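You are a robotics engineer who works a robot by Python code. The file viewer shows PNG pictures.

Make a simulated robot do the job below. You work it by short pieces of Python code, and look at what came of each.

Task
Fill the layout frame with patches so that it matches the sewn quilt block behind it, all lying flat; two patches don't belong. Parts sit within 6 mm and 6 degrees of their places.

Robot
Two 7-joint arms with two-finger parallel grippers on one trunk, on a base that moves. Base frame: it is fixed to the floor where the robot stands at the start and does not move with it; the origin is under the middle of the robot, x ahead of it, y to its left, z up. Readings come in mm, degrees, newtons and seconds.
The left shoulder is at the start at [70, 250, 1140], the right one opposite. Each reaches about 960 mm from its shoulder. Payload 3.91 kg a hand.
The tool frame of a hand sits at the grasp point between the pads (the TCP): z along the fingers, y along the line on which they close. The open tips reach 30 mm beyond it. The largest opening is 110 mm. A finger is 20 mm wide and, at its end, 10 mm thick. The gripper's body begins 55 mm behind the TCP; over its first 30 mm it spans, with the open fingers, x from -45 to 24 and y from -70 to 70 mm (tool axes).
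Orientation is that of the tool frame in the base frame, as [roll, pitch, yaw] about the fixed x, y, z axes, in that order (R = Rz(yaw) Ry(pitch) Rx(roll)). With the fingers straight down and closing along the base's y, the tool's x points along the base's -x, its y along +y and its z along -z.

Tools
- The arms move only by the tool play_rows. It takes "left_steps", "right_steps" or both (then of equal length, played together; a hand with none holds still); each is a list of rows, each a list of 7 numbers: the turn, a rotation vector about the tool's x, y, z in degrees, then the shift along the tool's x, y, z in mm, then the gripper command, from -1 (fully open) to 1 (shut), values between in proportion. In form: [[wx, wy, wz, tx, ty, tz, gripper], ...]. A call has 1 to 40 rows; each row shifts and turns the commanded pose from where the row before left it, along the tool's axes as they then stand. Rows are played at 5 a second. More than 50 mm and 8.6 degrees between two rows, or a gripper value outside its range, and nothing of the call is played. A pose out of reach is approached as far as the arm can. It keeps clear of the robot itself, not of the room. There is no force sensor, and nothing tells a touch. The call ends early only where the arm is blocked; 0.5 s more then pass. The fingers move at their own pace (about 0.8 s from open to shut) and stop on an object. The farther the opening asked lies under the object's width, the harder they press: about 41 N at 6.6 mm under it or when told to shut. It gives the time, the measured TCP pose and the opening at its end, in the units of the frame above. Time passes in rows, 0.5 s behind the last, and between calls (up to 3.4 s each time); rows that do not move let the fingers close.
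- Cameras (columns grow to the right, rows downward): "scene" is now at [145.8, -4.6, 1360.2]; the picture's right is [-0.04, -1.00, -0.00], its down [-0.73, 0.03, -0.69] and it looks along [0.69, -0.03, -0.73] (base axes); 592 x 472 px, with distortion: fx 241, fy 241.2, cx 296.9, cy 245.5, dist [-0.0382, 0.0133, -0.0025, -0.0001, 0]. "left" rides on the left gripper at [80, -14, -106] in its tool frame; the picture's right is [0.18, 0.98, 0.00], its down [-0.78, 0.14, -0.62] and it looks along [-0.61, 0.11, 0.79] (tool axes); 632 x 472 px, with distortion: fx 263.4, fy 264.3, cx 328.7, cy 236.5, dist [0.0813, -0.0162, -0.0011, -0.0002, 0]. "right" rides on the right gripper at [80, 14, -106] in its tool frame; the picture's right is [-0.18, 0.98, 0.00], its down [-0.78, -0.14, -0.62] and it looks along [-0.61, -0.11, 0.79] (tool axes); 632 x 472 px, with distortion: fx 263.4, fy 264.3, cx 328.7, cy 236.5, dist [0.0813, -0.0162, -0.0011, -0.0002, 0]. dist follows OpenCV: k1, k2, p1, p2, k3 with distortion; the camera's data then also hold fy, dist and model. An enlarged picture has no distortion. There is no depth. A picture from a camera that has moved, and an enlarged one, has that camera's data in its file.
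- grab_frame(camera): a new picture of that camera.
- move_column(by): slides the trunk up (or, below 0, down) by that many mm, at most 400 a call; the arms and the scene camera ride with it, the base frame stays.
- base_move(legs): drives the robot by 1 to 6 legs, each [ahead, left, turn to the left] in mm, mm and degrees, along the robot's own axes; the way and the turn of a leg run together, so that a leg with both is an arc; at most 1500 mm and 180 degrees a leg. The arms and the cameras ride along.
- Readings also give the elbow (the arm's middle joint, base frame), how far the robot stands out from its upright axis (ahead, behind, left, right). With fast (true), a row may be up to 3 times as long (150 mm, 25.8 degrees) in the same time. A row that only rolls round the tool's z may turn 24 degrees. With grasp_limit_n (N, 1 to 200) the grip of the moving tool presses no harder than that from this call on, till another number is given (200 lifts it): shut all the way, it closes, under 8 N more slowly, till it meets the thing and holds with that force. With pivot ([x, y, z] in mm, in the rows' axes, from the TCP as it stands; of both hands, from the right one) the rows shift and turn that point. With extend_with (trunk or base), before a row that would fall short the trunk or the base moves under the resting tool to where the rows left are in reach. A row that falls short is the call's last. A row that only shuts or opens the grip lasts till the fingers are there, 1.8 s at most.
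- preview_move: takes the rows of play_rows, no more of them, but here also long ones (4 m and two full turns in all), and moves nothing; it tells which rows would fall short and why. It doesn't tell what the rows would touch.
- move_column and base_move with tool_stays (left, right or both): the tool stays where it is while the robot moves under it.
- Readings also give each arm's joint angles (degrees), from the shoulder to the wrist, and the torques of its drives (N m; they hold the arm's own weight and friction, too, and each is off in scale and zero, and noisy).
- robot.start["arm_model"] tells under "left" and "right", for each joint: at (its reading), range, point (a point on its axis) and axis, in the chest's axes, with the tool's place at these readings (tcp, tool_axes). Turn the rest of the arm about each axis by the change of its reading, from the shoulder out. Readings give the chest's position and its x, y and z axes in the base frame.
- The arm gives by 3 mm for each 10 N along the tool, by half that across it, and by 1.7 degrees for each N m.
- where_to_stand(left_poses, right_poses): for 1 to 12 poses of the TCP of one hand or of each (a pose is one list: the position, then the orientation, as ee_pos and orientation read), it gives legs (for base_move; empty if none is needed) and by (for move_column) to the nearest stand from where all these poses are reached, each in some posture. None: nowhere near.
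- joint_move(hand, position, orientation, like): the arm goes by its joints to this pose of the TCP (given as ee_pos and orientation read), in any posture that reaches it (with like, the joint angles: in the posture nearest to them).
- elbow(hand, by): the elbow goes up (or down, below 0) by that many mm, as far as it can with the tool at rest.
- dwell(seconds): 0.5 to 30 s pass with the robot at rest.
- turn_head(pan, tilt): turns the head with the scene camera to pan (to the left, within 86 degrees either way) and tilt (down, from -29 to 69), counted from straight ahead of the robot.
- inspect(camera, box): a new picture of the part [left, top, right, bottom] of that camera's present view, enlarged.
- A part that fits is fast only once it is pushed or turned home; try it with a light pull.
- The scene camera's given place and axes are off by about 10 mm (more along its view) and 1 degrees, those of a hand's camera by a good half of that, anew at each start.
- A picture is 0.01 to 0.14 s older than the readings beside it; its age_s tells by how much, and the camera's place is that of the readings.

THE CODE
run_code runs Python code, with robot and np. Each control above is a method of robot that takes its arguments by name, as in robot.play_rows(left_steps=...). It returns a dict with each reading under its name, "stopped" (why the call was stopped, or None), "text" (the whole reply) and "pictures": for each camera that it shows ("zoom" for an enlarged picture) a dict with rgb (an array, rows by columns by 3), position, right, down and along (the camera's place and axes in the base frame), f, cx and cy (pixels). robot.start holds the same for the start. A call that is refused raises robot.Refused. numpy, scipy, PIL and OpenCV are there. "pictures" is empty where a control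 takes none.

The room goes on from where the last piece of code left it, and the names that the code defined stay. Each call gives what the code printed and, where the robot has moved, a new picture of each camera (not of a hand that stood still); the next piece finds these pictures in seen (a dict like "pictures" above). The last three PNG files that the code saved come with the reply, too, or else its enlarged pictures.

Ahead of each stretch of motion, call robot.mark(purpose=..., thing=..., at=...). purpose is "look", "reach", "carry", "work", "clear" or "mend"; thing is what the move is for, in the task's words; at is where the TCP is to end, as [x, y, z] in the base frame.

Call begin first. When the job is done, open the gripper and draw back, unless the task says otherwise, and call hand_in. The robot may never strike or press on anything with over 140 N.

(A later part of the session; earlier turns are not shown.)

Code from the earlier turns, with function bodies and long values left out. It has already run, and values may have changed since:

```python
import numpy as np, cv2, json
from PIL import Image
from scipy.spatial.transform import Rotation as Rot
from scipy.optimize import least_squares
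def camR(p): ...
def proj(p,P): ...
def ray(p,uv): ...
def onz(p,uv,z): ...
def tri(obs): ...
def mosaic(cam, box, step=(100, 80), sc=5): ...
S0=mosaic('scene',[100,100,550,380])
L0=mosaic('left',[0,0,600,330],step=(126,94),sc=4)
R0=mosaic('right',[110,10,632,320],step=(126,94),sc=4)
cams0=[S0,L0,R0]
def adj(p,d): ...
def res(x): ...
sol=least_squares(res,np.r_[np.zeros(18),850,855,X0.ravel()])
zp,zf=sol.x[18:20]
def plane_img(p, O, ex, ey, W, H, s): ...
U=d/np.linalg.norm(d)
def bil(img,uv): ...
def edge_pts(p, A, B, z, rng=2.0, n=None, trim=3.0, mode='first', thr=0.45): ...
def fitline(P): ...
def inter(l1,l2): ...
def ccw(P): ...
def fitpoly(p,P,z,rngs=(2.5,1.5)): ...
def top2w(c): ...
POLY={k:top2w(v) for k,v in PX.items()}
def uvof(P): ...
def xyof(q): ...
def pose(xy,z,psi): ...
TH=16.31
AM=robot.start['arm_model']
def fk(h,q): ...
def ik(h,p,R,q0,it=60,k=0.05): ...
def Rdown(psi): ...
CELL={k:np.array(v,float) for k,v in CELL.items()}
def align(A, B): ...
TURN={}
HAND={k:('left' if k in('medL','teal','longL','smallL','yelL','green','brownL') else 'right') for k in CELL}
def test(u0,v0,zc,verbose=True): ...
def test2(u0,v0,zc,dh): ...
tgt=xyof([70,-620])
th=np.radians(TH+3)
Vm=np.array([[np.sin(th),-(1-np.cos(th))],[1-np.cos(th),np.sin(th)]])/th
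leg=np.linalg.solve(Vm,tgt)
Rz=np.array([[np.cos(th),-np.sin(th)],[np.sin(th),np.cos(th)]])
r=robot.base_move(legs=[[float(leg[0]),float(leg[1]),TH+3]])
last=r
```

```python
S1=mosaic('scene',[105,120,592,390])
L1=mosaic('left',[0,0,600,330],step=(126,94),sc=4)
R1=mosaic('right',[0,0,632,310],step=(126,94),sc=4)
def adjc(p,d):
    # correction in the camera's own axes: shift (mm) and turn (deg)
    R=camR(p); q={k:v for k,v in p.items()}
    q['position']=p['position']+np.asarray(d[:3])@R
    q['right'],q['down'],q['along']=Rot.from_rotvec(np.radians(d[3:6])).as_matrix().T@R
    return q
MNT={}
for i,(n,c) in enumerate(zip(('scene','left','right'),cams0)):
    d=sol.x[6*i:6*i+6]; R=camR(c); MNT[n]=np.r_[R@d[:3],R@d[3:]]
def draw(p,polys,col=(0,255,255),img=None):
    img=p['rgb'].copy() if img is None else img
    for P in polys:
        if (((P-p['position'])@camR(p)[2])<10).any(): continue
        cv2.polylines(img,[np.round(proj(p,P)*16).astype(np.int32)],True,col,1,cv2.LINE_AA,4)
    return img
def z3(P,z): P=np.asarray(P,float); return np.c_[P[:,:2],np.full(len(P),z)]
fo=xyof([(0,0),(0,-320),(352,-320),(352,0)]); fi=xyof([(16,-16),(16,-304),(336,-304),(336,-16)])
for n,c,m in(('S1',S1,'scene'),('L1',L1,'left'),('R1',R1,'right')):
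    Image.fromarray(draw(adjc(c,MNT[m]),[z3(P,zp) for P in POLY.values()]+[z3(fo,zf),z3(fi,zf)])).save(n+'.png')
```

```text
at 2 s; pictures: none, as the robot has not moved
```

View /workdir/runs/start0/S1.png

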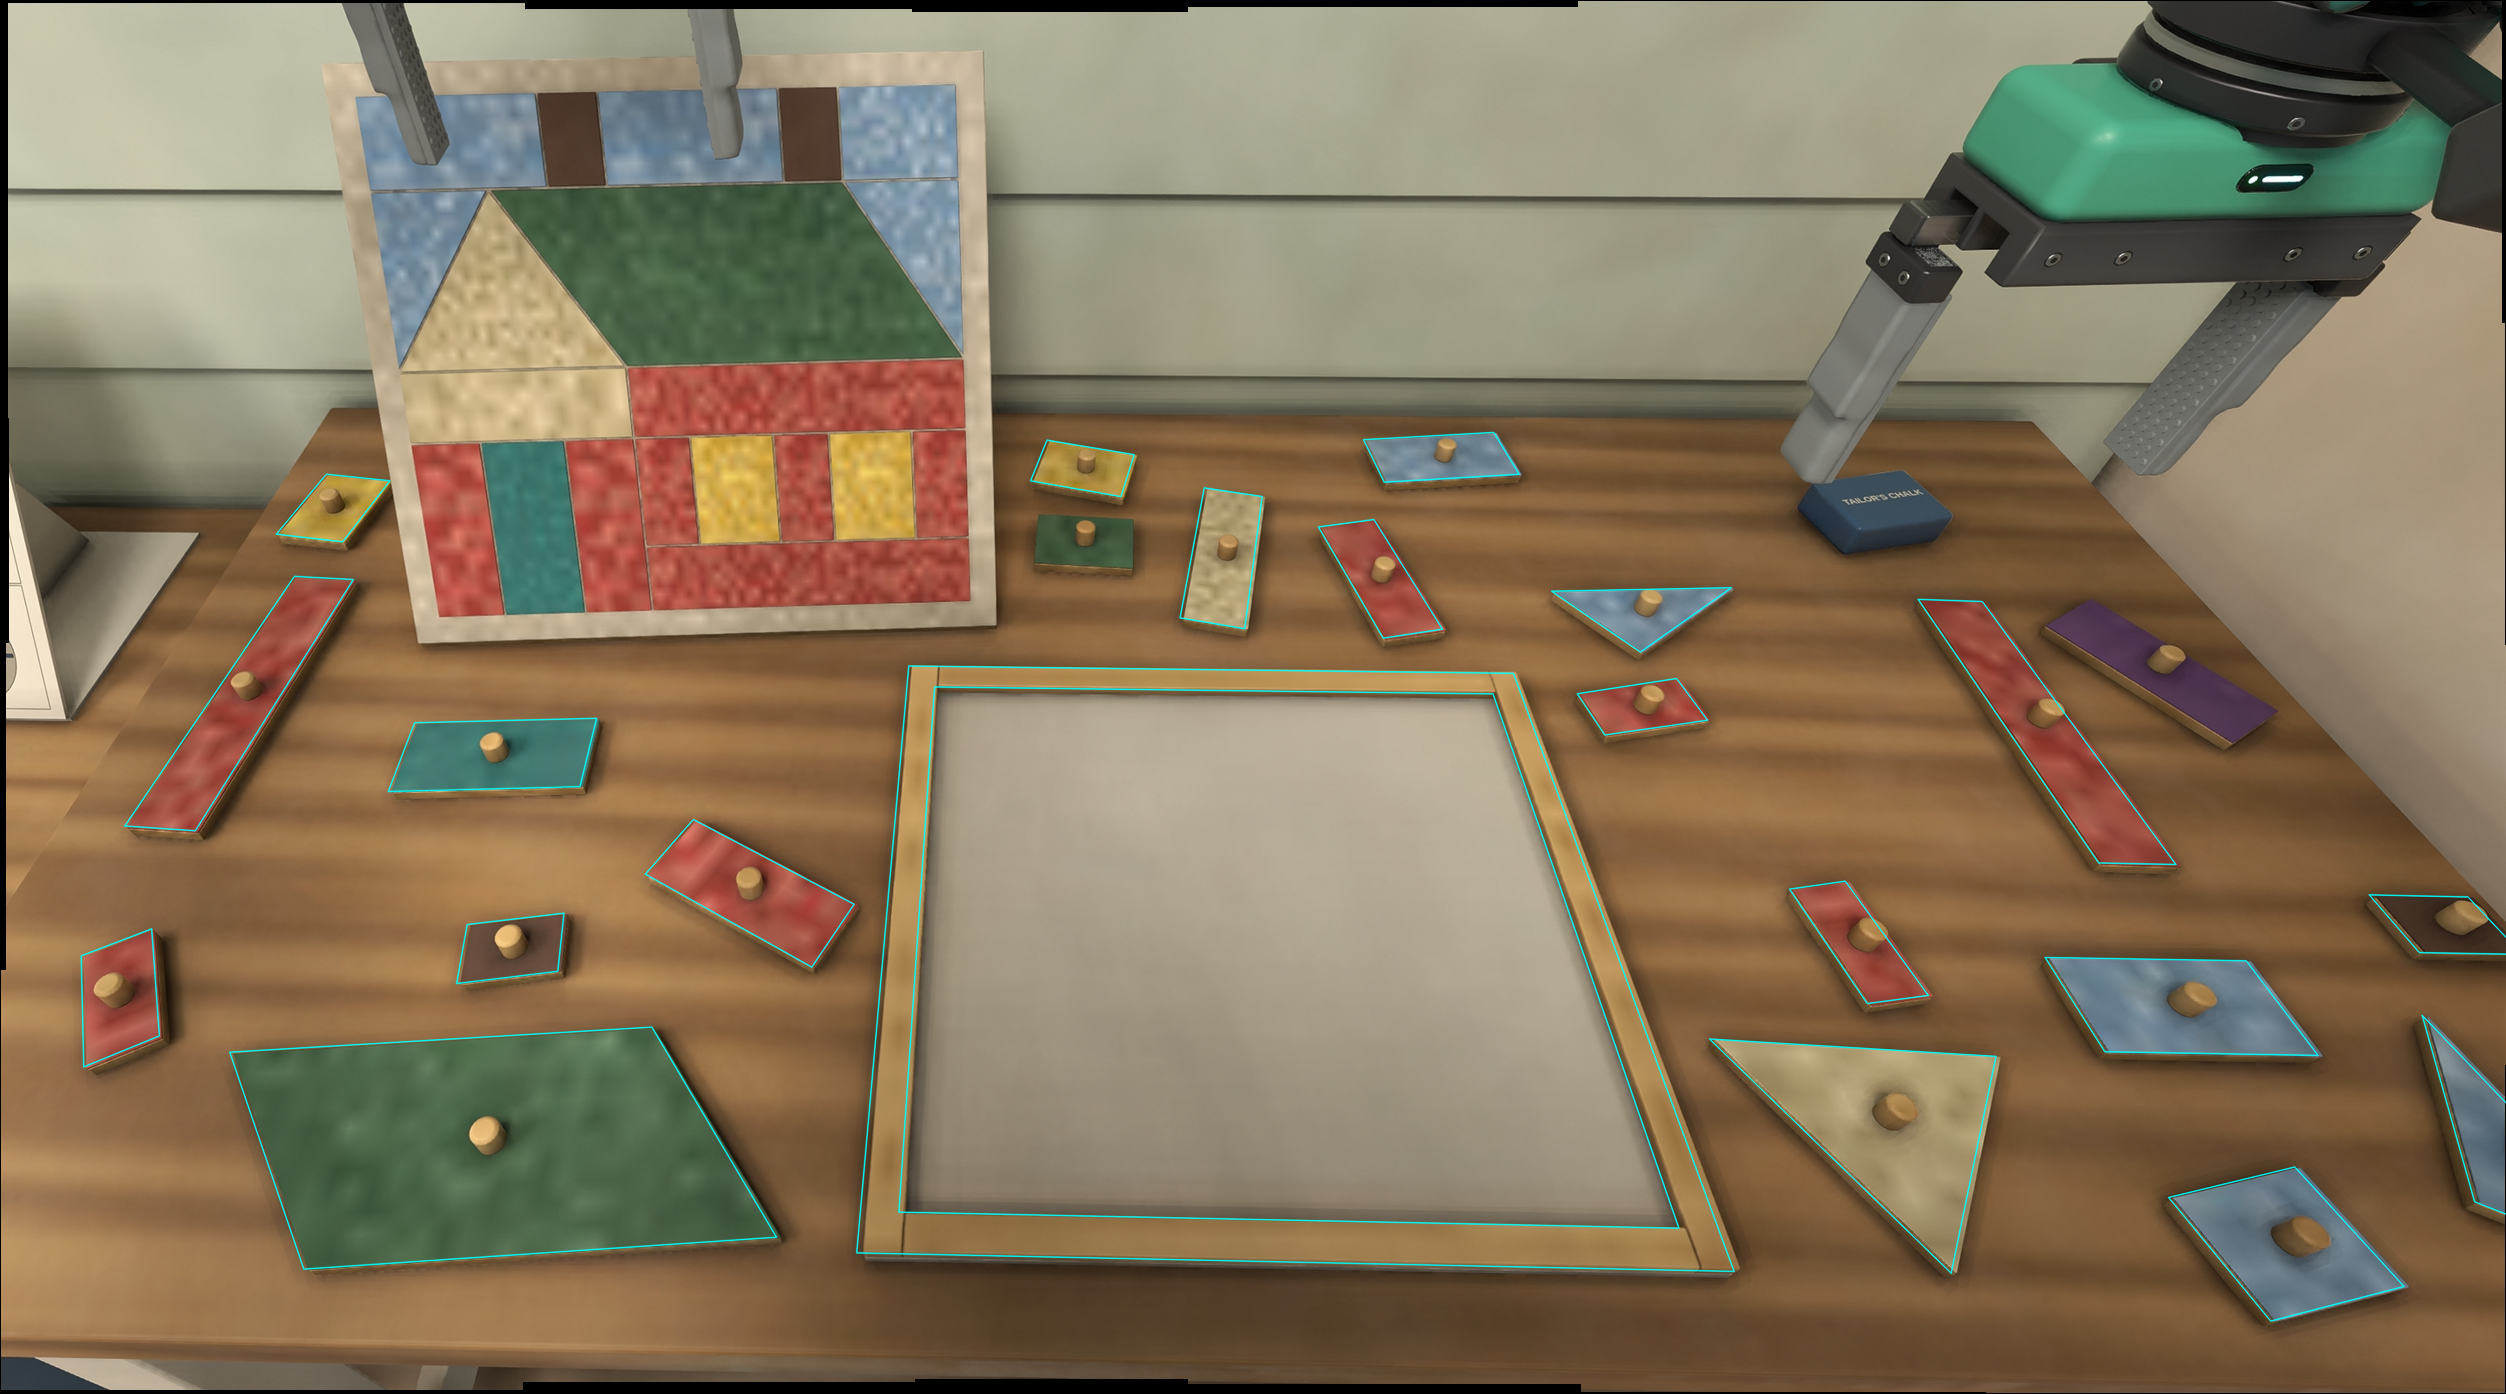

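```python
def inset(P,g):
    P=np.asarray(P,float); d=np.roll(P,-1,0)-P; d/=np.linalg.norm(d,axis=1,keepdims=True); n=np.c_[-d[:,1],d[:,0]]
    ls=[(P[i]+g*n[i],d[i]) for i in range(len(P))]
    return np.array([inter(ls[i-1],ls[i]) for i in range(len(P))])
def R2(deg): c,s_=np.cos(np.radians(deg)),np.sin(np.radians(deg)); return np.array([[c,-s_],[s_,c]])
CEN={k:v.mean(0) for k,v in CELL.items()}
SH0={k:v-CEN[k] for k,v in CELL.items()}; SHd={k:inset(v,1.0)-v for k,v in SH0.items()}
def shape(k,g): return SH0[k]+g*SHd[k]
def place2(S_,pose_): return S_@R2(pose_[2]).T+pose_[:2]
ANG=np.degrees(np.arctan2(U[1],U[0]))
PP={}
for k in CELL:
    a=[a for a in align(SH0[k],POLY[k]) if a[0]<3]
    a=min(a,key=lambda a:abs((a[1]-ANG+180)%360-180)); PP[k]=np.r_[POLY[k].mean(0),a[1]]
FP=np.r_[xyof([176,-160]),ANG]; FD=np.array([320.,288.,16.]); G=0.35
def rect(w,h): return np.array([(-w/2,-h/2),(w/2,-h/2),(w/2,h/2),(-w/2,h/2)])
def fpolys(FP,FD): return place2(rect(FD[0]+2*FD[2],FD[1]+2*FD[2]),FP),place2(rect(FD[0],FD[1]),FP)[::-1]
def get_edges(p,P,z,rng,minfrac=0.45,minn=6,skip=()):
    out=[]
    for i in range(len(P)):
        if i in skip: continue
        A,B=P[i],P[(i+1)%len(P)]
        if (((z3([A,B],z)-p['position'])@camR(p)[2])<20).any(): continue
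        e=edge_pts(p,A,B,z,rng=rng)
        if len(e)<minn: continue
        c,d,fr=fitline(e); t=(B-A)/np.linalg.norm(B-A)
        if fr<minfrac or abs(d[0]*t[1]-d[1]*t[0])>0.035: continue
        e=e[np.abs((e-c)@[d[1],-d[0]])<.3]
        if len(e)<minn: continue
        s_=(e-c)@d; ends=c+np.outer([np.percentile(s_,8),np.percentile(s_,92)],d)
        out.append((i,proj(p,z3(ends,z)),len(e)))
    return out
def linedist(p,A,B,uv):
    a,b=proj(p,np.array([A,B])); d=(b-a)/np.linalg.norm(b-a); return (uv-a)@[d[1],-d[0]]
VIEWS=[(S0,'scene'),(L0,'left'),(R0,'right'),(S1,'scene'),(L1,'left'),(R1,'right')]
VIS=[list(CELL),['medL','teal','longL','yelL','triB','brownL','smallB'],['gable','smallR','blueR'],list(CELL),['teal','longL','strip','medB'],['blueR','smallR','smallB','triB','medB','blueB','longR','brownR']]
DV=np.zeros((6,6)); KS=list(CELL)
for rng in(3.0,1.5):
    OBS=[]
    for vi,(c,m) in enumerate(VIEWS):
        if '_f' not in c: c['_f']=c['rgb'].astype(np.float32)
        p=adjc(c,MNT[m]+DV[vi])
        for k in VIS[vi]:
            OBS+=[(vi,k,*e) for e in get_edges(p,place2(shape(k,G),PP[k]),zp,rng)]
        for nm,P in zip(('fo','fi'),fpolys(FP,FD)):
            OBS+=[(vi,nm,*e) for e in get_edges(p,P,zf,rng,minfrac=.3,minn=15)]
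    def unpack(x):
        return dict(zip(('scene','left','right'),x[:18].reshape(3,6))),x[18:54].reshape(6,6),x[54],x[55],x[56],x[57:60],x[60:63],dict(zip(KS,x[63:].reshape(-1,3)))
    def res(x):
        M,D,zp_,zf_,g,fp,fd,pp=unpack(x)
        cs=[adjc(c,M[m]+D[i]) for i,(c,m) in enumerate(VIEWS)]
        Ps={k:z3(place2(shape(k,g),pp[k]),zp_) for k in KS}; a,b=fpolys(fp,fd); Ps['fo']=z3(a,zf_);Ps['fi']=z3(b,zf_)
        r=[M['scene']/[6,6,9,.7,.7,.7],M['left']/[3,3,4,.4,.4,.4],M['right']/[3,3,4,.4,.4,.4],(D/[.5,.5,.5,.1,.1,.1]).ravel()]
        pr=[{k:None for k in Ps} for _ in cs]
        for vi,k,i,uv,n in OBS:
            if pr[vi][k] is None: pr[vi][k]=proj(cs[vi],Ps[k])
            q=pr[vi][k]; a=q[i]; d=q[(i+1)%len(q)]-a; d=d/np.hypot(*d)
            e=((uv-a)@[d[1],-d[0]])/.5; r.append(np.sign(e)*np.sqrt(2*np.log1p(e*e/2)))
        return np.concatenate(r)
    x0=np.r_[MNT['scene'],MNT['left'],MNT['right'],DV.ravel(),zp,zf,G,FP,FD,np.ravel([PP[k] for k in KS])]
    so=least_squares(res,x0,max_nfev=25)
    MNT,DV,zp,zf,G,FP,FD,PP=unpack(so.x)
    print(rng,len(OBS),np.sqrt(np.mean(so.fun**2)),'zp',zp,'zf',zf,'G',G,FP,FD)
print({k:v.round(2) for k,v in MNT.items()}); print(DV.round(2))
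cov=np.linalg.inv(so.jac.T@so.jac); print(np.sqrt(np.diag(cov))[[*range(18),*range(54,63)]].round(2))
for k in KS: print(k,PP[k].round(1))
```

```text
3.0 267 0.5783336106649946 zp 834.9353447451535 zf 838.7119011138366 G 0.37863866222866793 [ 668.31157412 -131.43002591  -73.90405865] [321.80521613 289.86414279  15.39602293]
1.5 270 0.5706799945507406 zp 834.6300030157369 zf 838.1170039214038 G 0.3763752150546372 [ 668.20481363 -131.57147333  -73.86581499] [322.0953097  289.98670447  15.363758  ]
{'scene': array([-7.7 , -6.64,  0.1 , -0.43, -0.28,  0.11]), 'left': array([-0.37,  1.11,  5.68,  0.26,  0.01,  0.16]), 'right': array([ 0.56,  0.88, -0.52, -0.07, -0.34,  0.14])}
[[-0.02 -0.06 -0.05 -0.01 -0.   -0.  ]
 [-0.49 -0.23  0.65 -0.    0.02 -0.01]
 [ 0.07  0.09 -0.19  0.03 -0.   -0.  ]
 [-0.03  0.01  0.05 -0.   -0.    0.  ]
 [ 0.48  0.26 -0.56  0.02 -0.02  0.02]
 [-0.05 -0.07  0.18 -0.04 -0.02  0.01]]
[1.64 1.85 2.29 0.07 0.14 0.14 1.22 1.68 2.24 0.09 0.13 0.15 1.35 2.15
 2.65 0.08 0.13 0.15 2.44 2.44 0.03 1.85 1.31 0.17 0.3  0.26 0.07]
medL [608.5 109.9 -12.6]
teal [ 646.3  281.3 -161.1]
medB [ 933.8 -174.9  -61.7]
longL [644.  444.1  12.7]
smallL [468.  371.3 -44.6]
yelL [797.6 503.5 -81.8]
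smallB [ 868.4 -327.8 -153.1]
yelB [985.3  30.2   1.4]
smallR [ 740.7 -419.4  -64.5]
strip [925.9 -78.    3.6]
longR [ 922.6 -539.3   14.8]
gable [ 649.9 -415.4  103.4]
green [460.6 164.7 -69.2]
triB [ 950.8 -332.1   52.3]
triR [ 710.  -671.3   78.6]
blueB [1069.5 -206.3  -67.9]
brownL [ 544.8  206.7 -155.1]
blueR [ 748.  -556.6  -74. ]
brownR [ 835.4 -695.8   15.9]
blueS [ 641.8 -562.4  -61.6]
at 2 s; pictures: none, as the robot has not moved
```

```python
TH=FP[2]+90   # heading of the frame's far direction
def meas(r,h): return np.array(r[h+'_ee_pos'],float),Rot.from_euler('xyz',r[h+'_orientation'],degrees=True).as_matrix()
CMD={h:meas(last,h) for h in('left','right')}; GR={'left':-1.,'right':-1.}; PSI={'left':19.4-TH,'right':19.2-TH}
def gof(w): return float(1-w/55.)
def sstep(t): t=np.clip(t,0,1); return t*t*(3-2*t)
def trap(t,a=.18):
    t=np.clip(t,0,1); v=1/(1-a)
    return np.where(t<a,v*t*t/(2*a),np.where(t>1-a,1-v*(1-t)**2/(2*a),v*(t-a/2)))
def Rzm(d): return Rot.from_euler('z',d,degrees=True).as_matrix()
def to_rows(start,poses,grips):
    p,R=start; rows=[]
    for (p1,R1),g in zip(poses,grips):
        rows.append([*np.degrees(Rot.from_matrix(R.T@R1).as_rotvec()).tolist(),*(R.T@(p1-p)).tolist(),float(g)]); p,R=p1,R1
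    return rows
def rows_ok(rows,vm=48,wm=8.5): 
    a=np.array(rows); return np.linalg.norm(a[:,:3],axis=1).max()<=wm and np.linalg.norm(a[:,3:6],axis=1).max()<=vm
def arc(start,p1,R1,dpsi,ztop,nup=2,ndown=2,vm=48,via=None):
    # up, across (turning by dpsi about the vertical) and down, with blended corners
    p0,R0=start; Rr=Rot.from_matrix(R0.T@Rzm(-dpsi)@R1).as_rotvec()
    for n in range(3,70):
        N=nup+n+ndown; i=np.arange(1,N+1)
        s_=trap((i-nup)/n,a=min(.4,2./n)); 
        xy=p0[:2]+s_[:,None]*(p1-p0)[:2]
        if via is not None: xy=xy+(4*s_*(1-s_))[:,None]*(np.asarray(via)-(p0+p1)[:2]/2)
        if ztop is None: z=p0[2]+(p1[2]-p0[2])*trap(i/N,a=min(.4,2.5/N))
        else: z=p0[2]+(ztop-p0[2])*sstep(i/(nup+1.5))+(p1[2]-ztop)*sstep((i-(N-ndown-2))/(ndown+2))
        ps=[(np.r_[xy[j],z[j]],Rzm(dpsi*s_[j])@R0@Rot.from_rotvec(Rr*s_[j]).as_matrix()) for j in range(N)]
        if rows_ok(to_rows(start,ps,[0]*N),vm): return ps
def play(h,poses,grips,preview=False,**kw):
    global last
    rows=to_rows(CMD[h],poses,grips)
    if preview: 
        r=robot.preview_move(**{h+'_steps':rows}); print(len(rows),'rows:',r['text']); return r
    for i in range(0,len(rows),40):
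        r=robot.play_rows(**{h+'_steps':rows[i:i+40]},**kw); last=r
        if r['stopped']: print('STOPPED',r['text']); CMD[h]=meas(r,h); raise RuntimeError('stopped')
    CMD[h]=poses[-1]; GR[h]=grips[-1]
    p,R=meas(r,h)
    print(h,len(rows),'rows t',r['time_s'],'pos',p,'err',(p-CMD[h][0]).round(2),np.degrees(Rot.from_matrix(R@CMD[h][1].T).as_rotvec()).round(2),'w',r[h+'_grip_width'],'q',r[h+'_joint angles'],'elbow',r[h+'_elbow'],'chest',r['chest position'])
    return r
h='left'; psi=30
ps=arc(CMD[h],np.r_[PP['medL'][:2],zp+30+25],Rdown(TH+psi),psi-PSI[h],None,nup=0,ndown=2)
gs=list(np.interp(np.arange(len(ps)),[0,5],[-.7,gof(30)]))
play(h,ps,gs,preview=True); print(np.array([p for p,_ in ps]).round(0))
```

```text
10 rows: every row is in reach
[[ 742.  199. 1156.]
 [ 725.  187. 1134.]
 [ 702.  172. 1100.]
 [ 678.  156. 1063.]
 [ 655.  141. 1027.]
 [ 632.  125.  990.]
 [ 614.  114.  954.]
 [ 608.  110.  919.]
 [ 608.  110.  897.]
 [ 608.  110.  890.]]
at 2 s; pictures: scene
```

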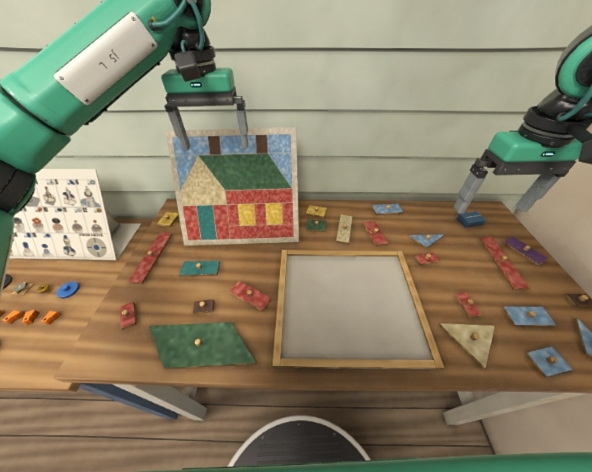

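```python
robot.mark(purpose='reach',thing='red patch left of the door',at=ps[-1][0].tolist())
r=play(h,ps,gs); PSI[h]=psi
def handshot(h,box=(60,0,600,350),step=(150,112),sc=4):
    m=mosaic(h,list(box),step=step,sc=sc); m['_f']=m['rgb'].astype(np.float32); m['tool']=meas(last,h); m['cmd']=CMD[h]; return m
L2=handshot('left',box=(0,0,632,360))
im=draw(adjc(L2,MNT['left']),[z3(place2(shape(k,G),PP[k]),zp) for k in KS]+[z3(P,zf) for P in fpolys(FP,FD)])
Image.fromarray(im).save('L2.png')
```

```text
left 10 rows t 5.0 pos [608.1 108.2 890.5] err [-0.4  -1.67  0.87] [ 0.14  0.29 -0.13] w 30.4 q [88.8, 37.0, -97.5, 118.5, -94.8, 83.4, -71.3] elbow [417.5, 426.3, 1127.4] chest [199.9, -155.5, 1136.6]
at 5 s; pictures: scene, left
```

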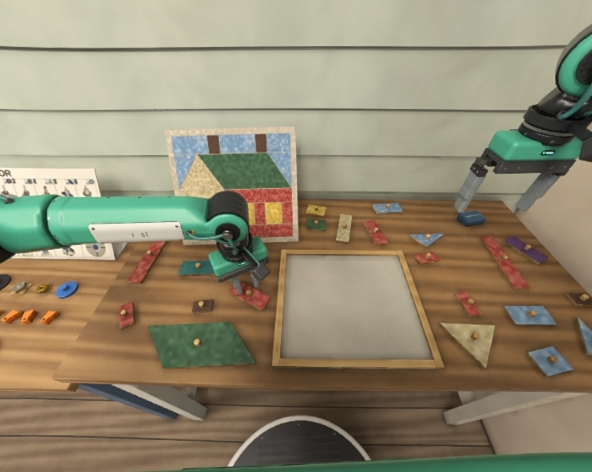

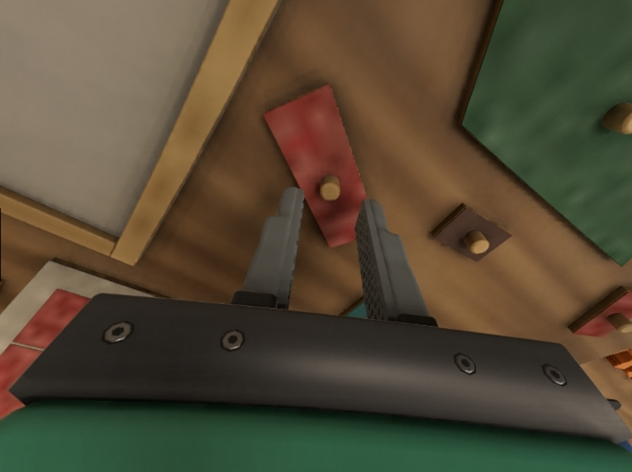

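View /workdir/runs/start0/L2.png

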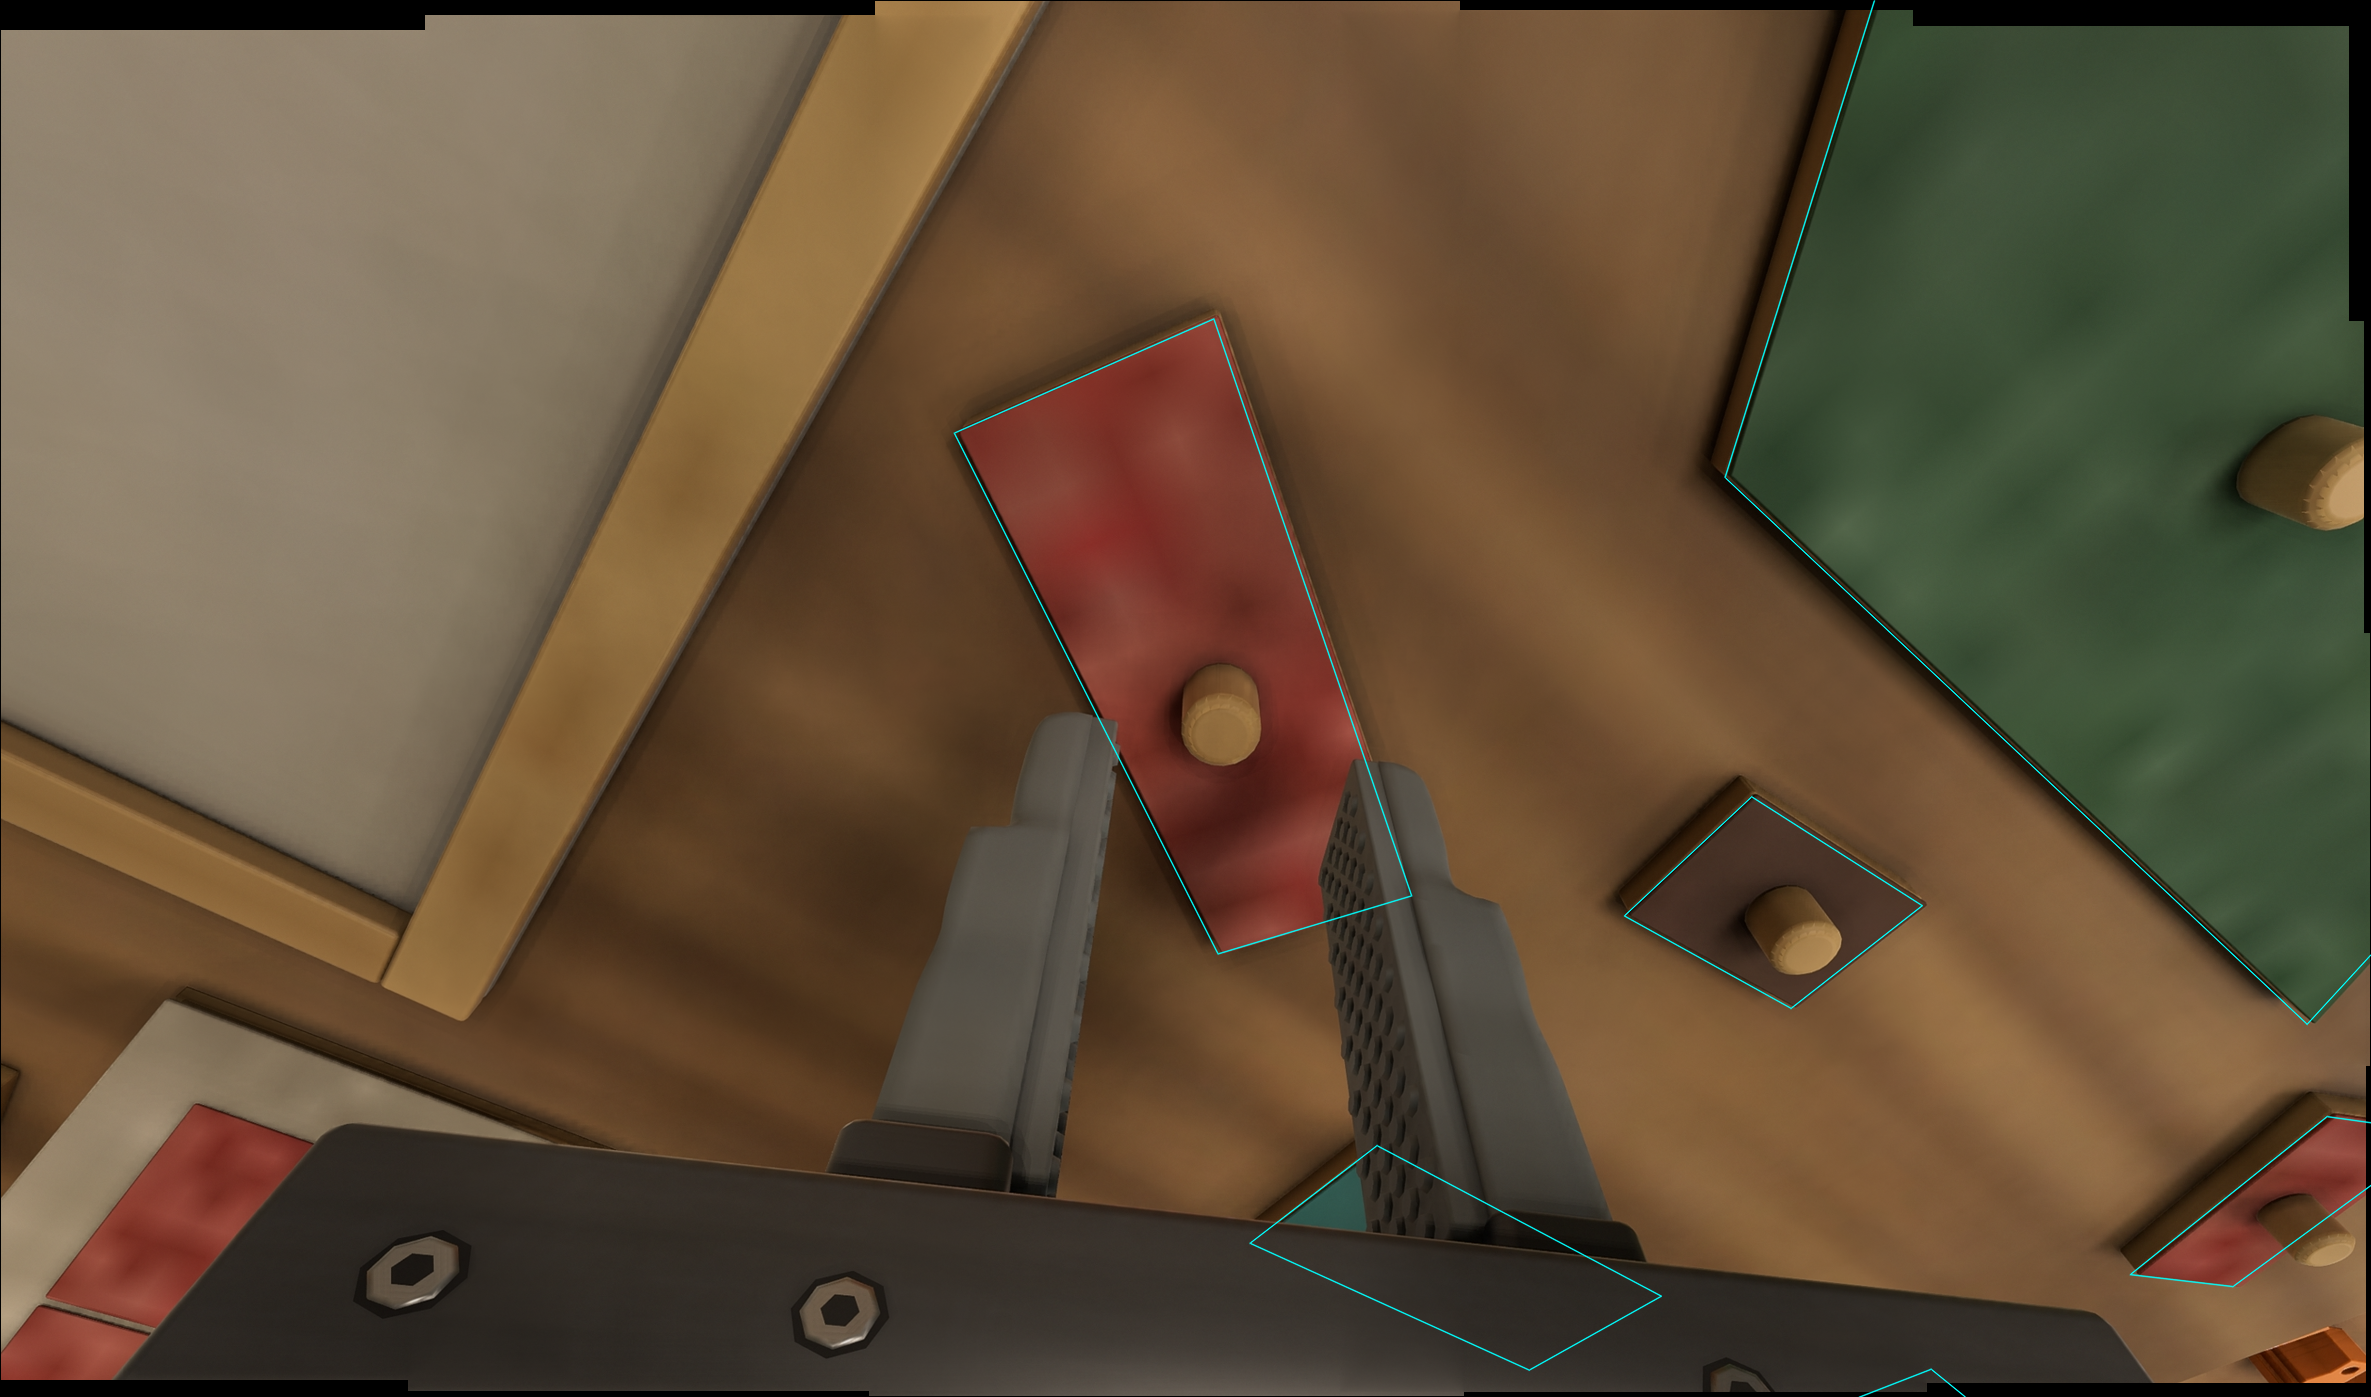

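```python
for n,b in(('a',[250,70,350,145]),('b',[280,160,390,240]),('c',[80,200,180,275])):
    z=robot.inspect(camera='left',box=b)['pictures']['zoom']; Image.fromarray(cv2.convertScaleAbs(z['rgb'],alpha=1.5)).resize((1264,944),Image.BICUBIC).save(n+'.png')
p,R=meas(last,'left'); print('cam in tool',R.T@(L2['position']-p), (camR(L2)@R).round(4))
p0,R0_=meas(robot.start,'left'); print('cam in tool',R0_.T@(L0['position']-p0),(camR(L0)@R0_).round(4))
def tipfit(c,tool,mnt,uvs,w):
    c=adjc(c,mnt); p,R=tool
    f=lambda x: np.concatenate([proj(c,p+R@[x[0],x[1]+s_*w/2,x[2]])-u for s_,u in zip((-1,1),uvs)])
    o=least_squares(f,[10,0,30]); return o.x.round(2),o.fun.round(1)
print(tipfit(L2,meas(last,'left'),MNT['left'],[(1117,722),(1355,760)],30.4))
print(tipfit(L0,meas(robot.start,'left'),MNT['left'],[(805,672),(1634,803)],110.3))
print(tipfit(R0,meas(robot.start,'right'),MNT['right'],[(453,760),(1247,630)],110.2))
```

```text
cam in tool [  80.71045978  -14.09059028 -106.53453406] [[ 1.793e-01  9.838e-01  1.000e-04]
 [-7.742e-01  1.412e-01 -6.170e-01]
 [-6.070e-01  1.105e-01  7.870e-01]]
cam in tool [  80.3         -14.42780639 -106.6510122 ] [[ 0.1768  0.9842  0.0023]
 [-0.7769  0.141  -0.6137]
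 [-0.6043  0.1067  0.7896]]
(array([13.35,  0.59, 14.48]), array([-0.,  0.,  0., -0.]))
(array([10.54,  0.3 , 19.79]), array([ 0. , -0.1, -0. ,  0.1]))
(array([ 9.83, -0.38, 20.07]), array([ 0.1,  0.6, -0.1, -0.6]))
at 5 s; pictures: a.png, b.png, c.png
```

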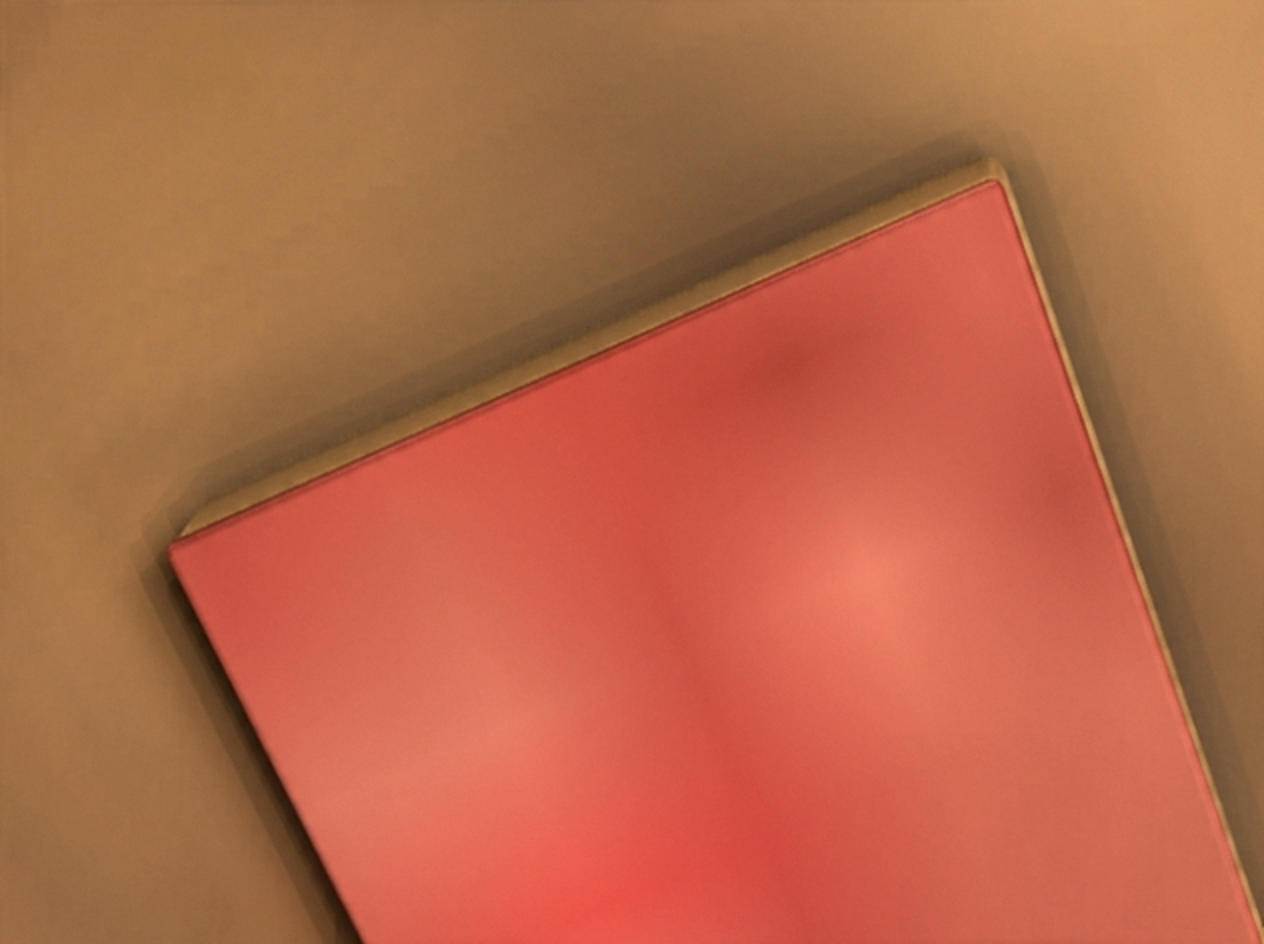

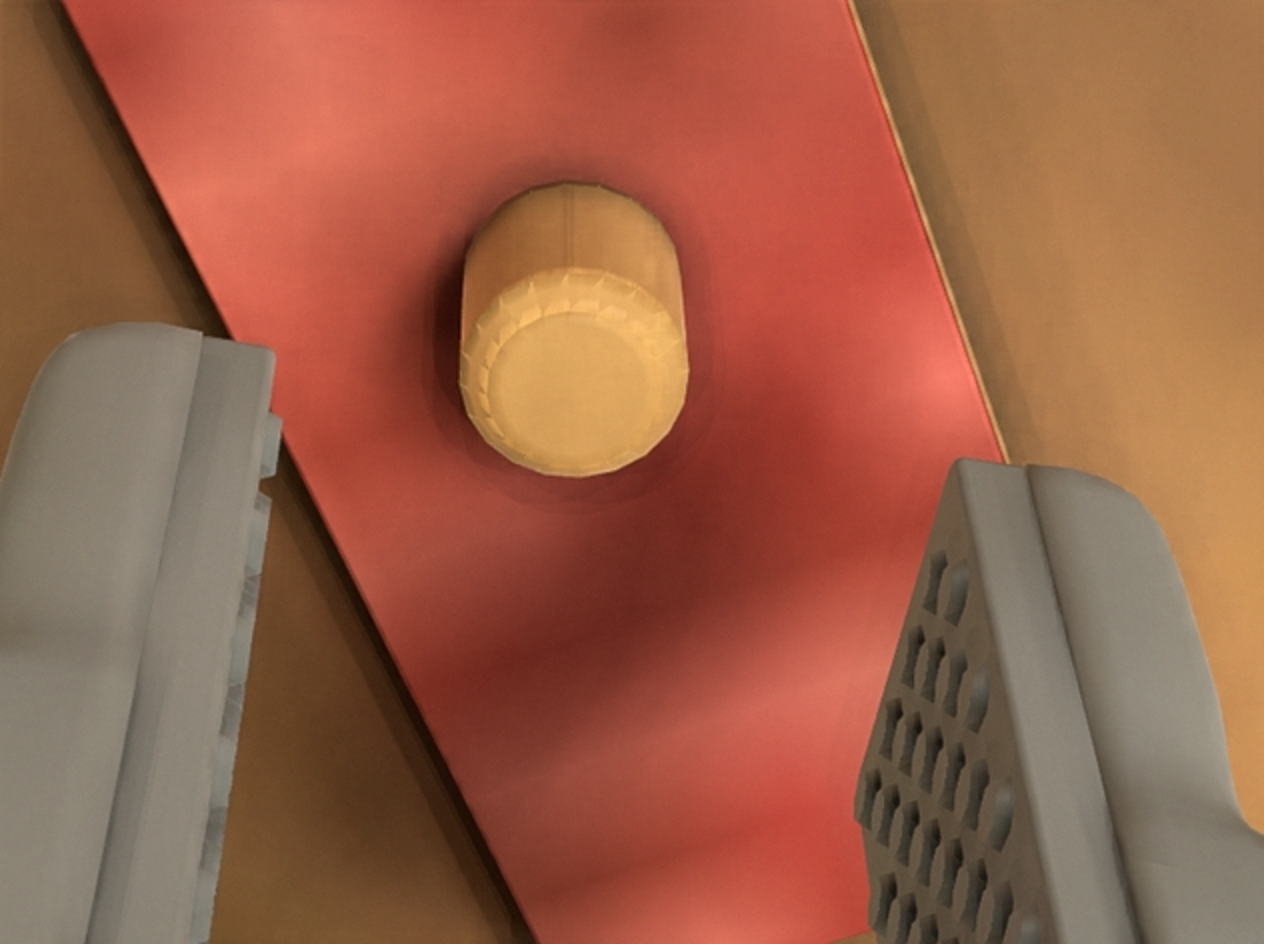

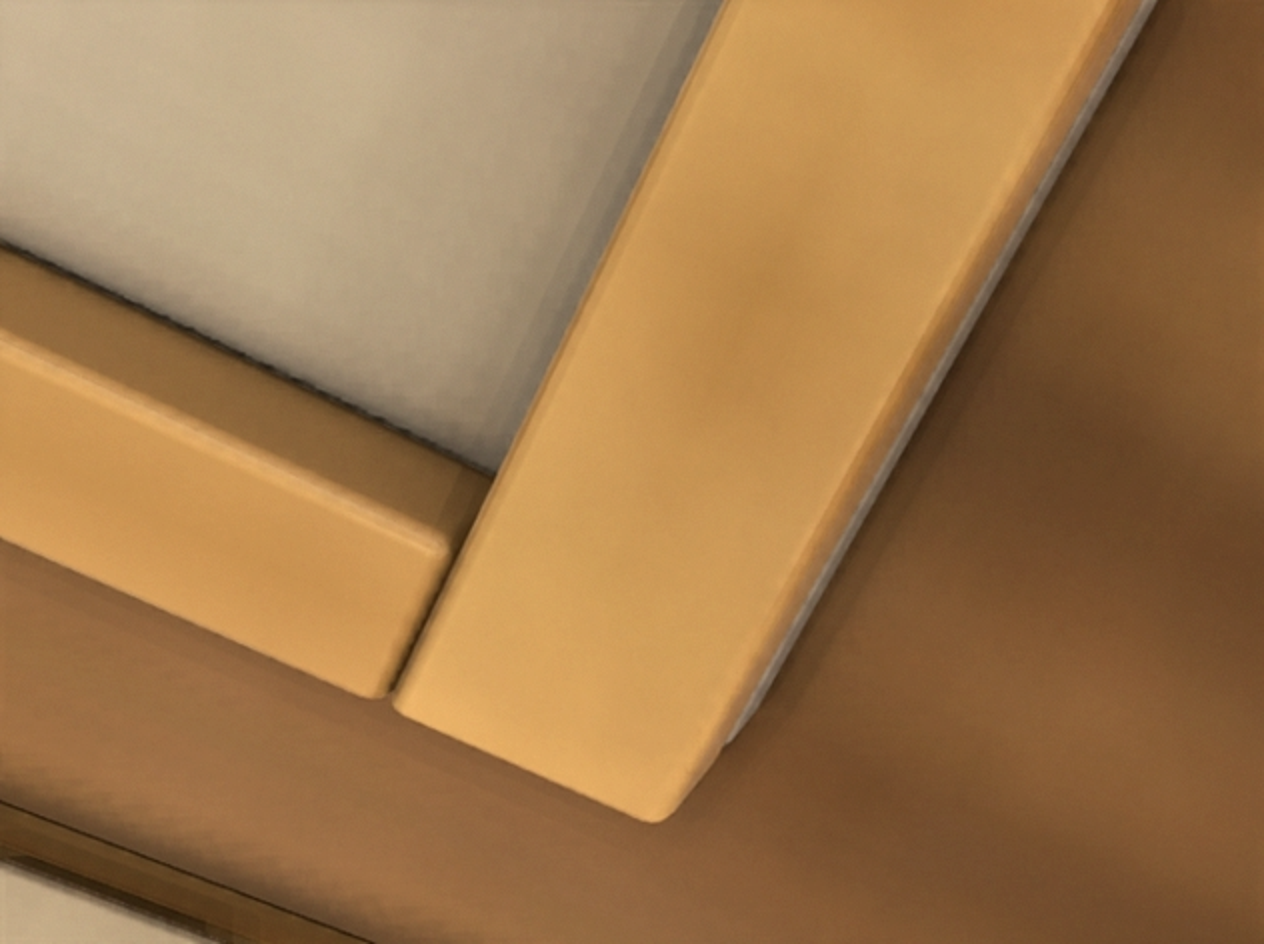

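```python
def on_tool_plane(c,tool,uv,y):
    p,R=tool; o=R.T@(c['position']-p); d=ray(c,np.array(uv,float))@R; t=(y-o[1])/d[...,1]; return o+d*t[...,None]
print(on_tool_plane(adjc(L2,MNT['left']),meas(last,'left'),[(1355,760),(1320,880),(1372,1230),(1462,1235)],16.2).round(1))
print(on_tool_plane(adjc(L0,MNT['left']),meas(robot.start,'left'),[(805,672),(813,798),(617,1145)],-56.1).round(1))
print(on_tool_plane(adjc(L0,MNT['left']),meas(robot.start,'left'),[(1634,803),(1580,910),(1733,1265)],56.1).round(1))
def box_edges(tool,x0,x1,y0,y1,z0,z1):
    p,R=tool; return [np.array([p+R@[x,y,z] for x,y in((x0,y0),(x1,y0),(x1,y1),(x0,y1))]) for z in(z0,z1)]
for n,hh,b in(('a','right',[445,150,575,240]),('b','left',[205,255,285,315])):
    z=robot.inspect(camera='scene',box=b)['pictures']['zoom']; c=adjc(z,MNT['scene'])
    for k_ in('f','cx','cy'): c[k_]=c[k_]*2+(0.5 if k_!='f' else 0)
    c['rgb']=cv2.resize(z['rgb'],None,fx=2,fy=2,interpolation=cv2.INTER_CUBIC)
    w=last[hh+'_grip_width']/2; tl=meas(last,hh)
    im=draw(c,[box_edges(tl,-10,10,s_*w,s_*(w+10),22,30)[0] for s_ in(-1,1)],(0,255,255))
    im=draw(c,[box_edges(tl,-10,10,s_*w,s_*(w+10),22,30)[1] for s_ in(-1,1)],(255,0,255),im)
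    Image.fromarray(im).save(n+'.png')
```

```text
[[ 12.5  16.2  16.1]
 [ -6.7  16.2  15.7]
 [ -5.3  16.2 -42.4]
 [ 13.7  16.2 -56. ]]
[[  8.5 -56.1  23.5]
 [-10.8 -56.1  23.4]
 [-11.4 -56.1 -37.7]]
[[  9.9  56.1  20.9]
 [ -9.3  56.1  21.3]
 [-10.   56.1 -38.4]]
at 5 s; pictures: a.png, b.png
```

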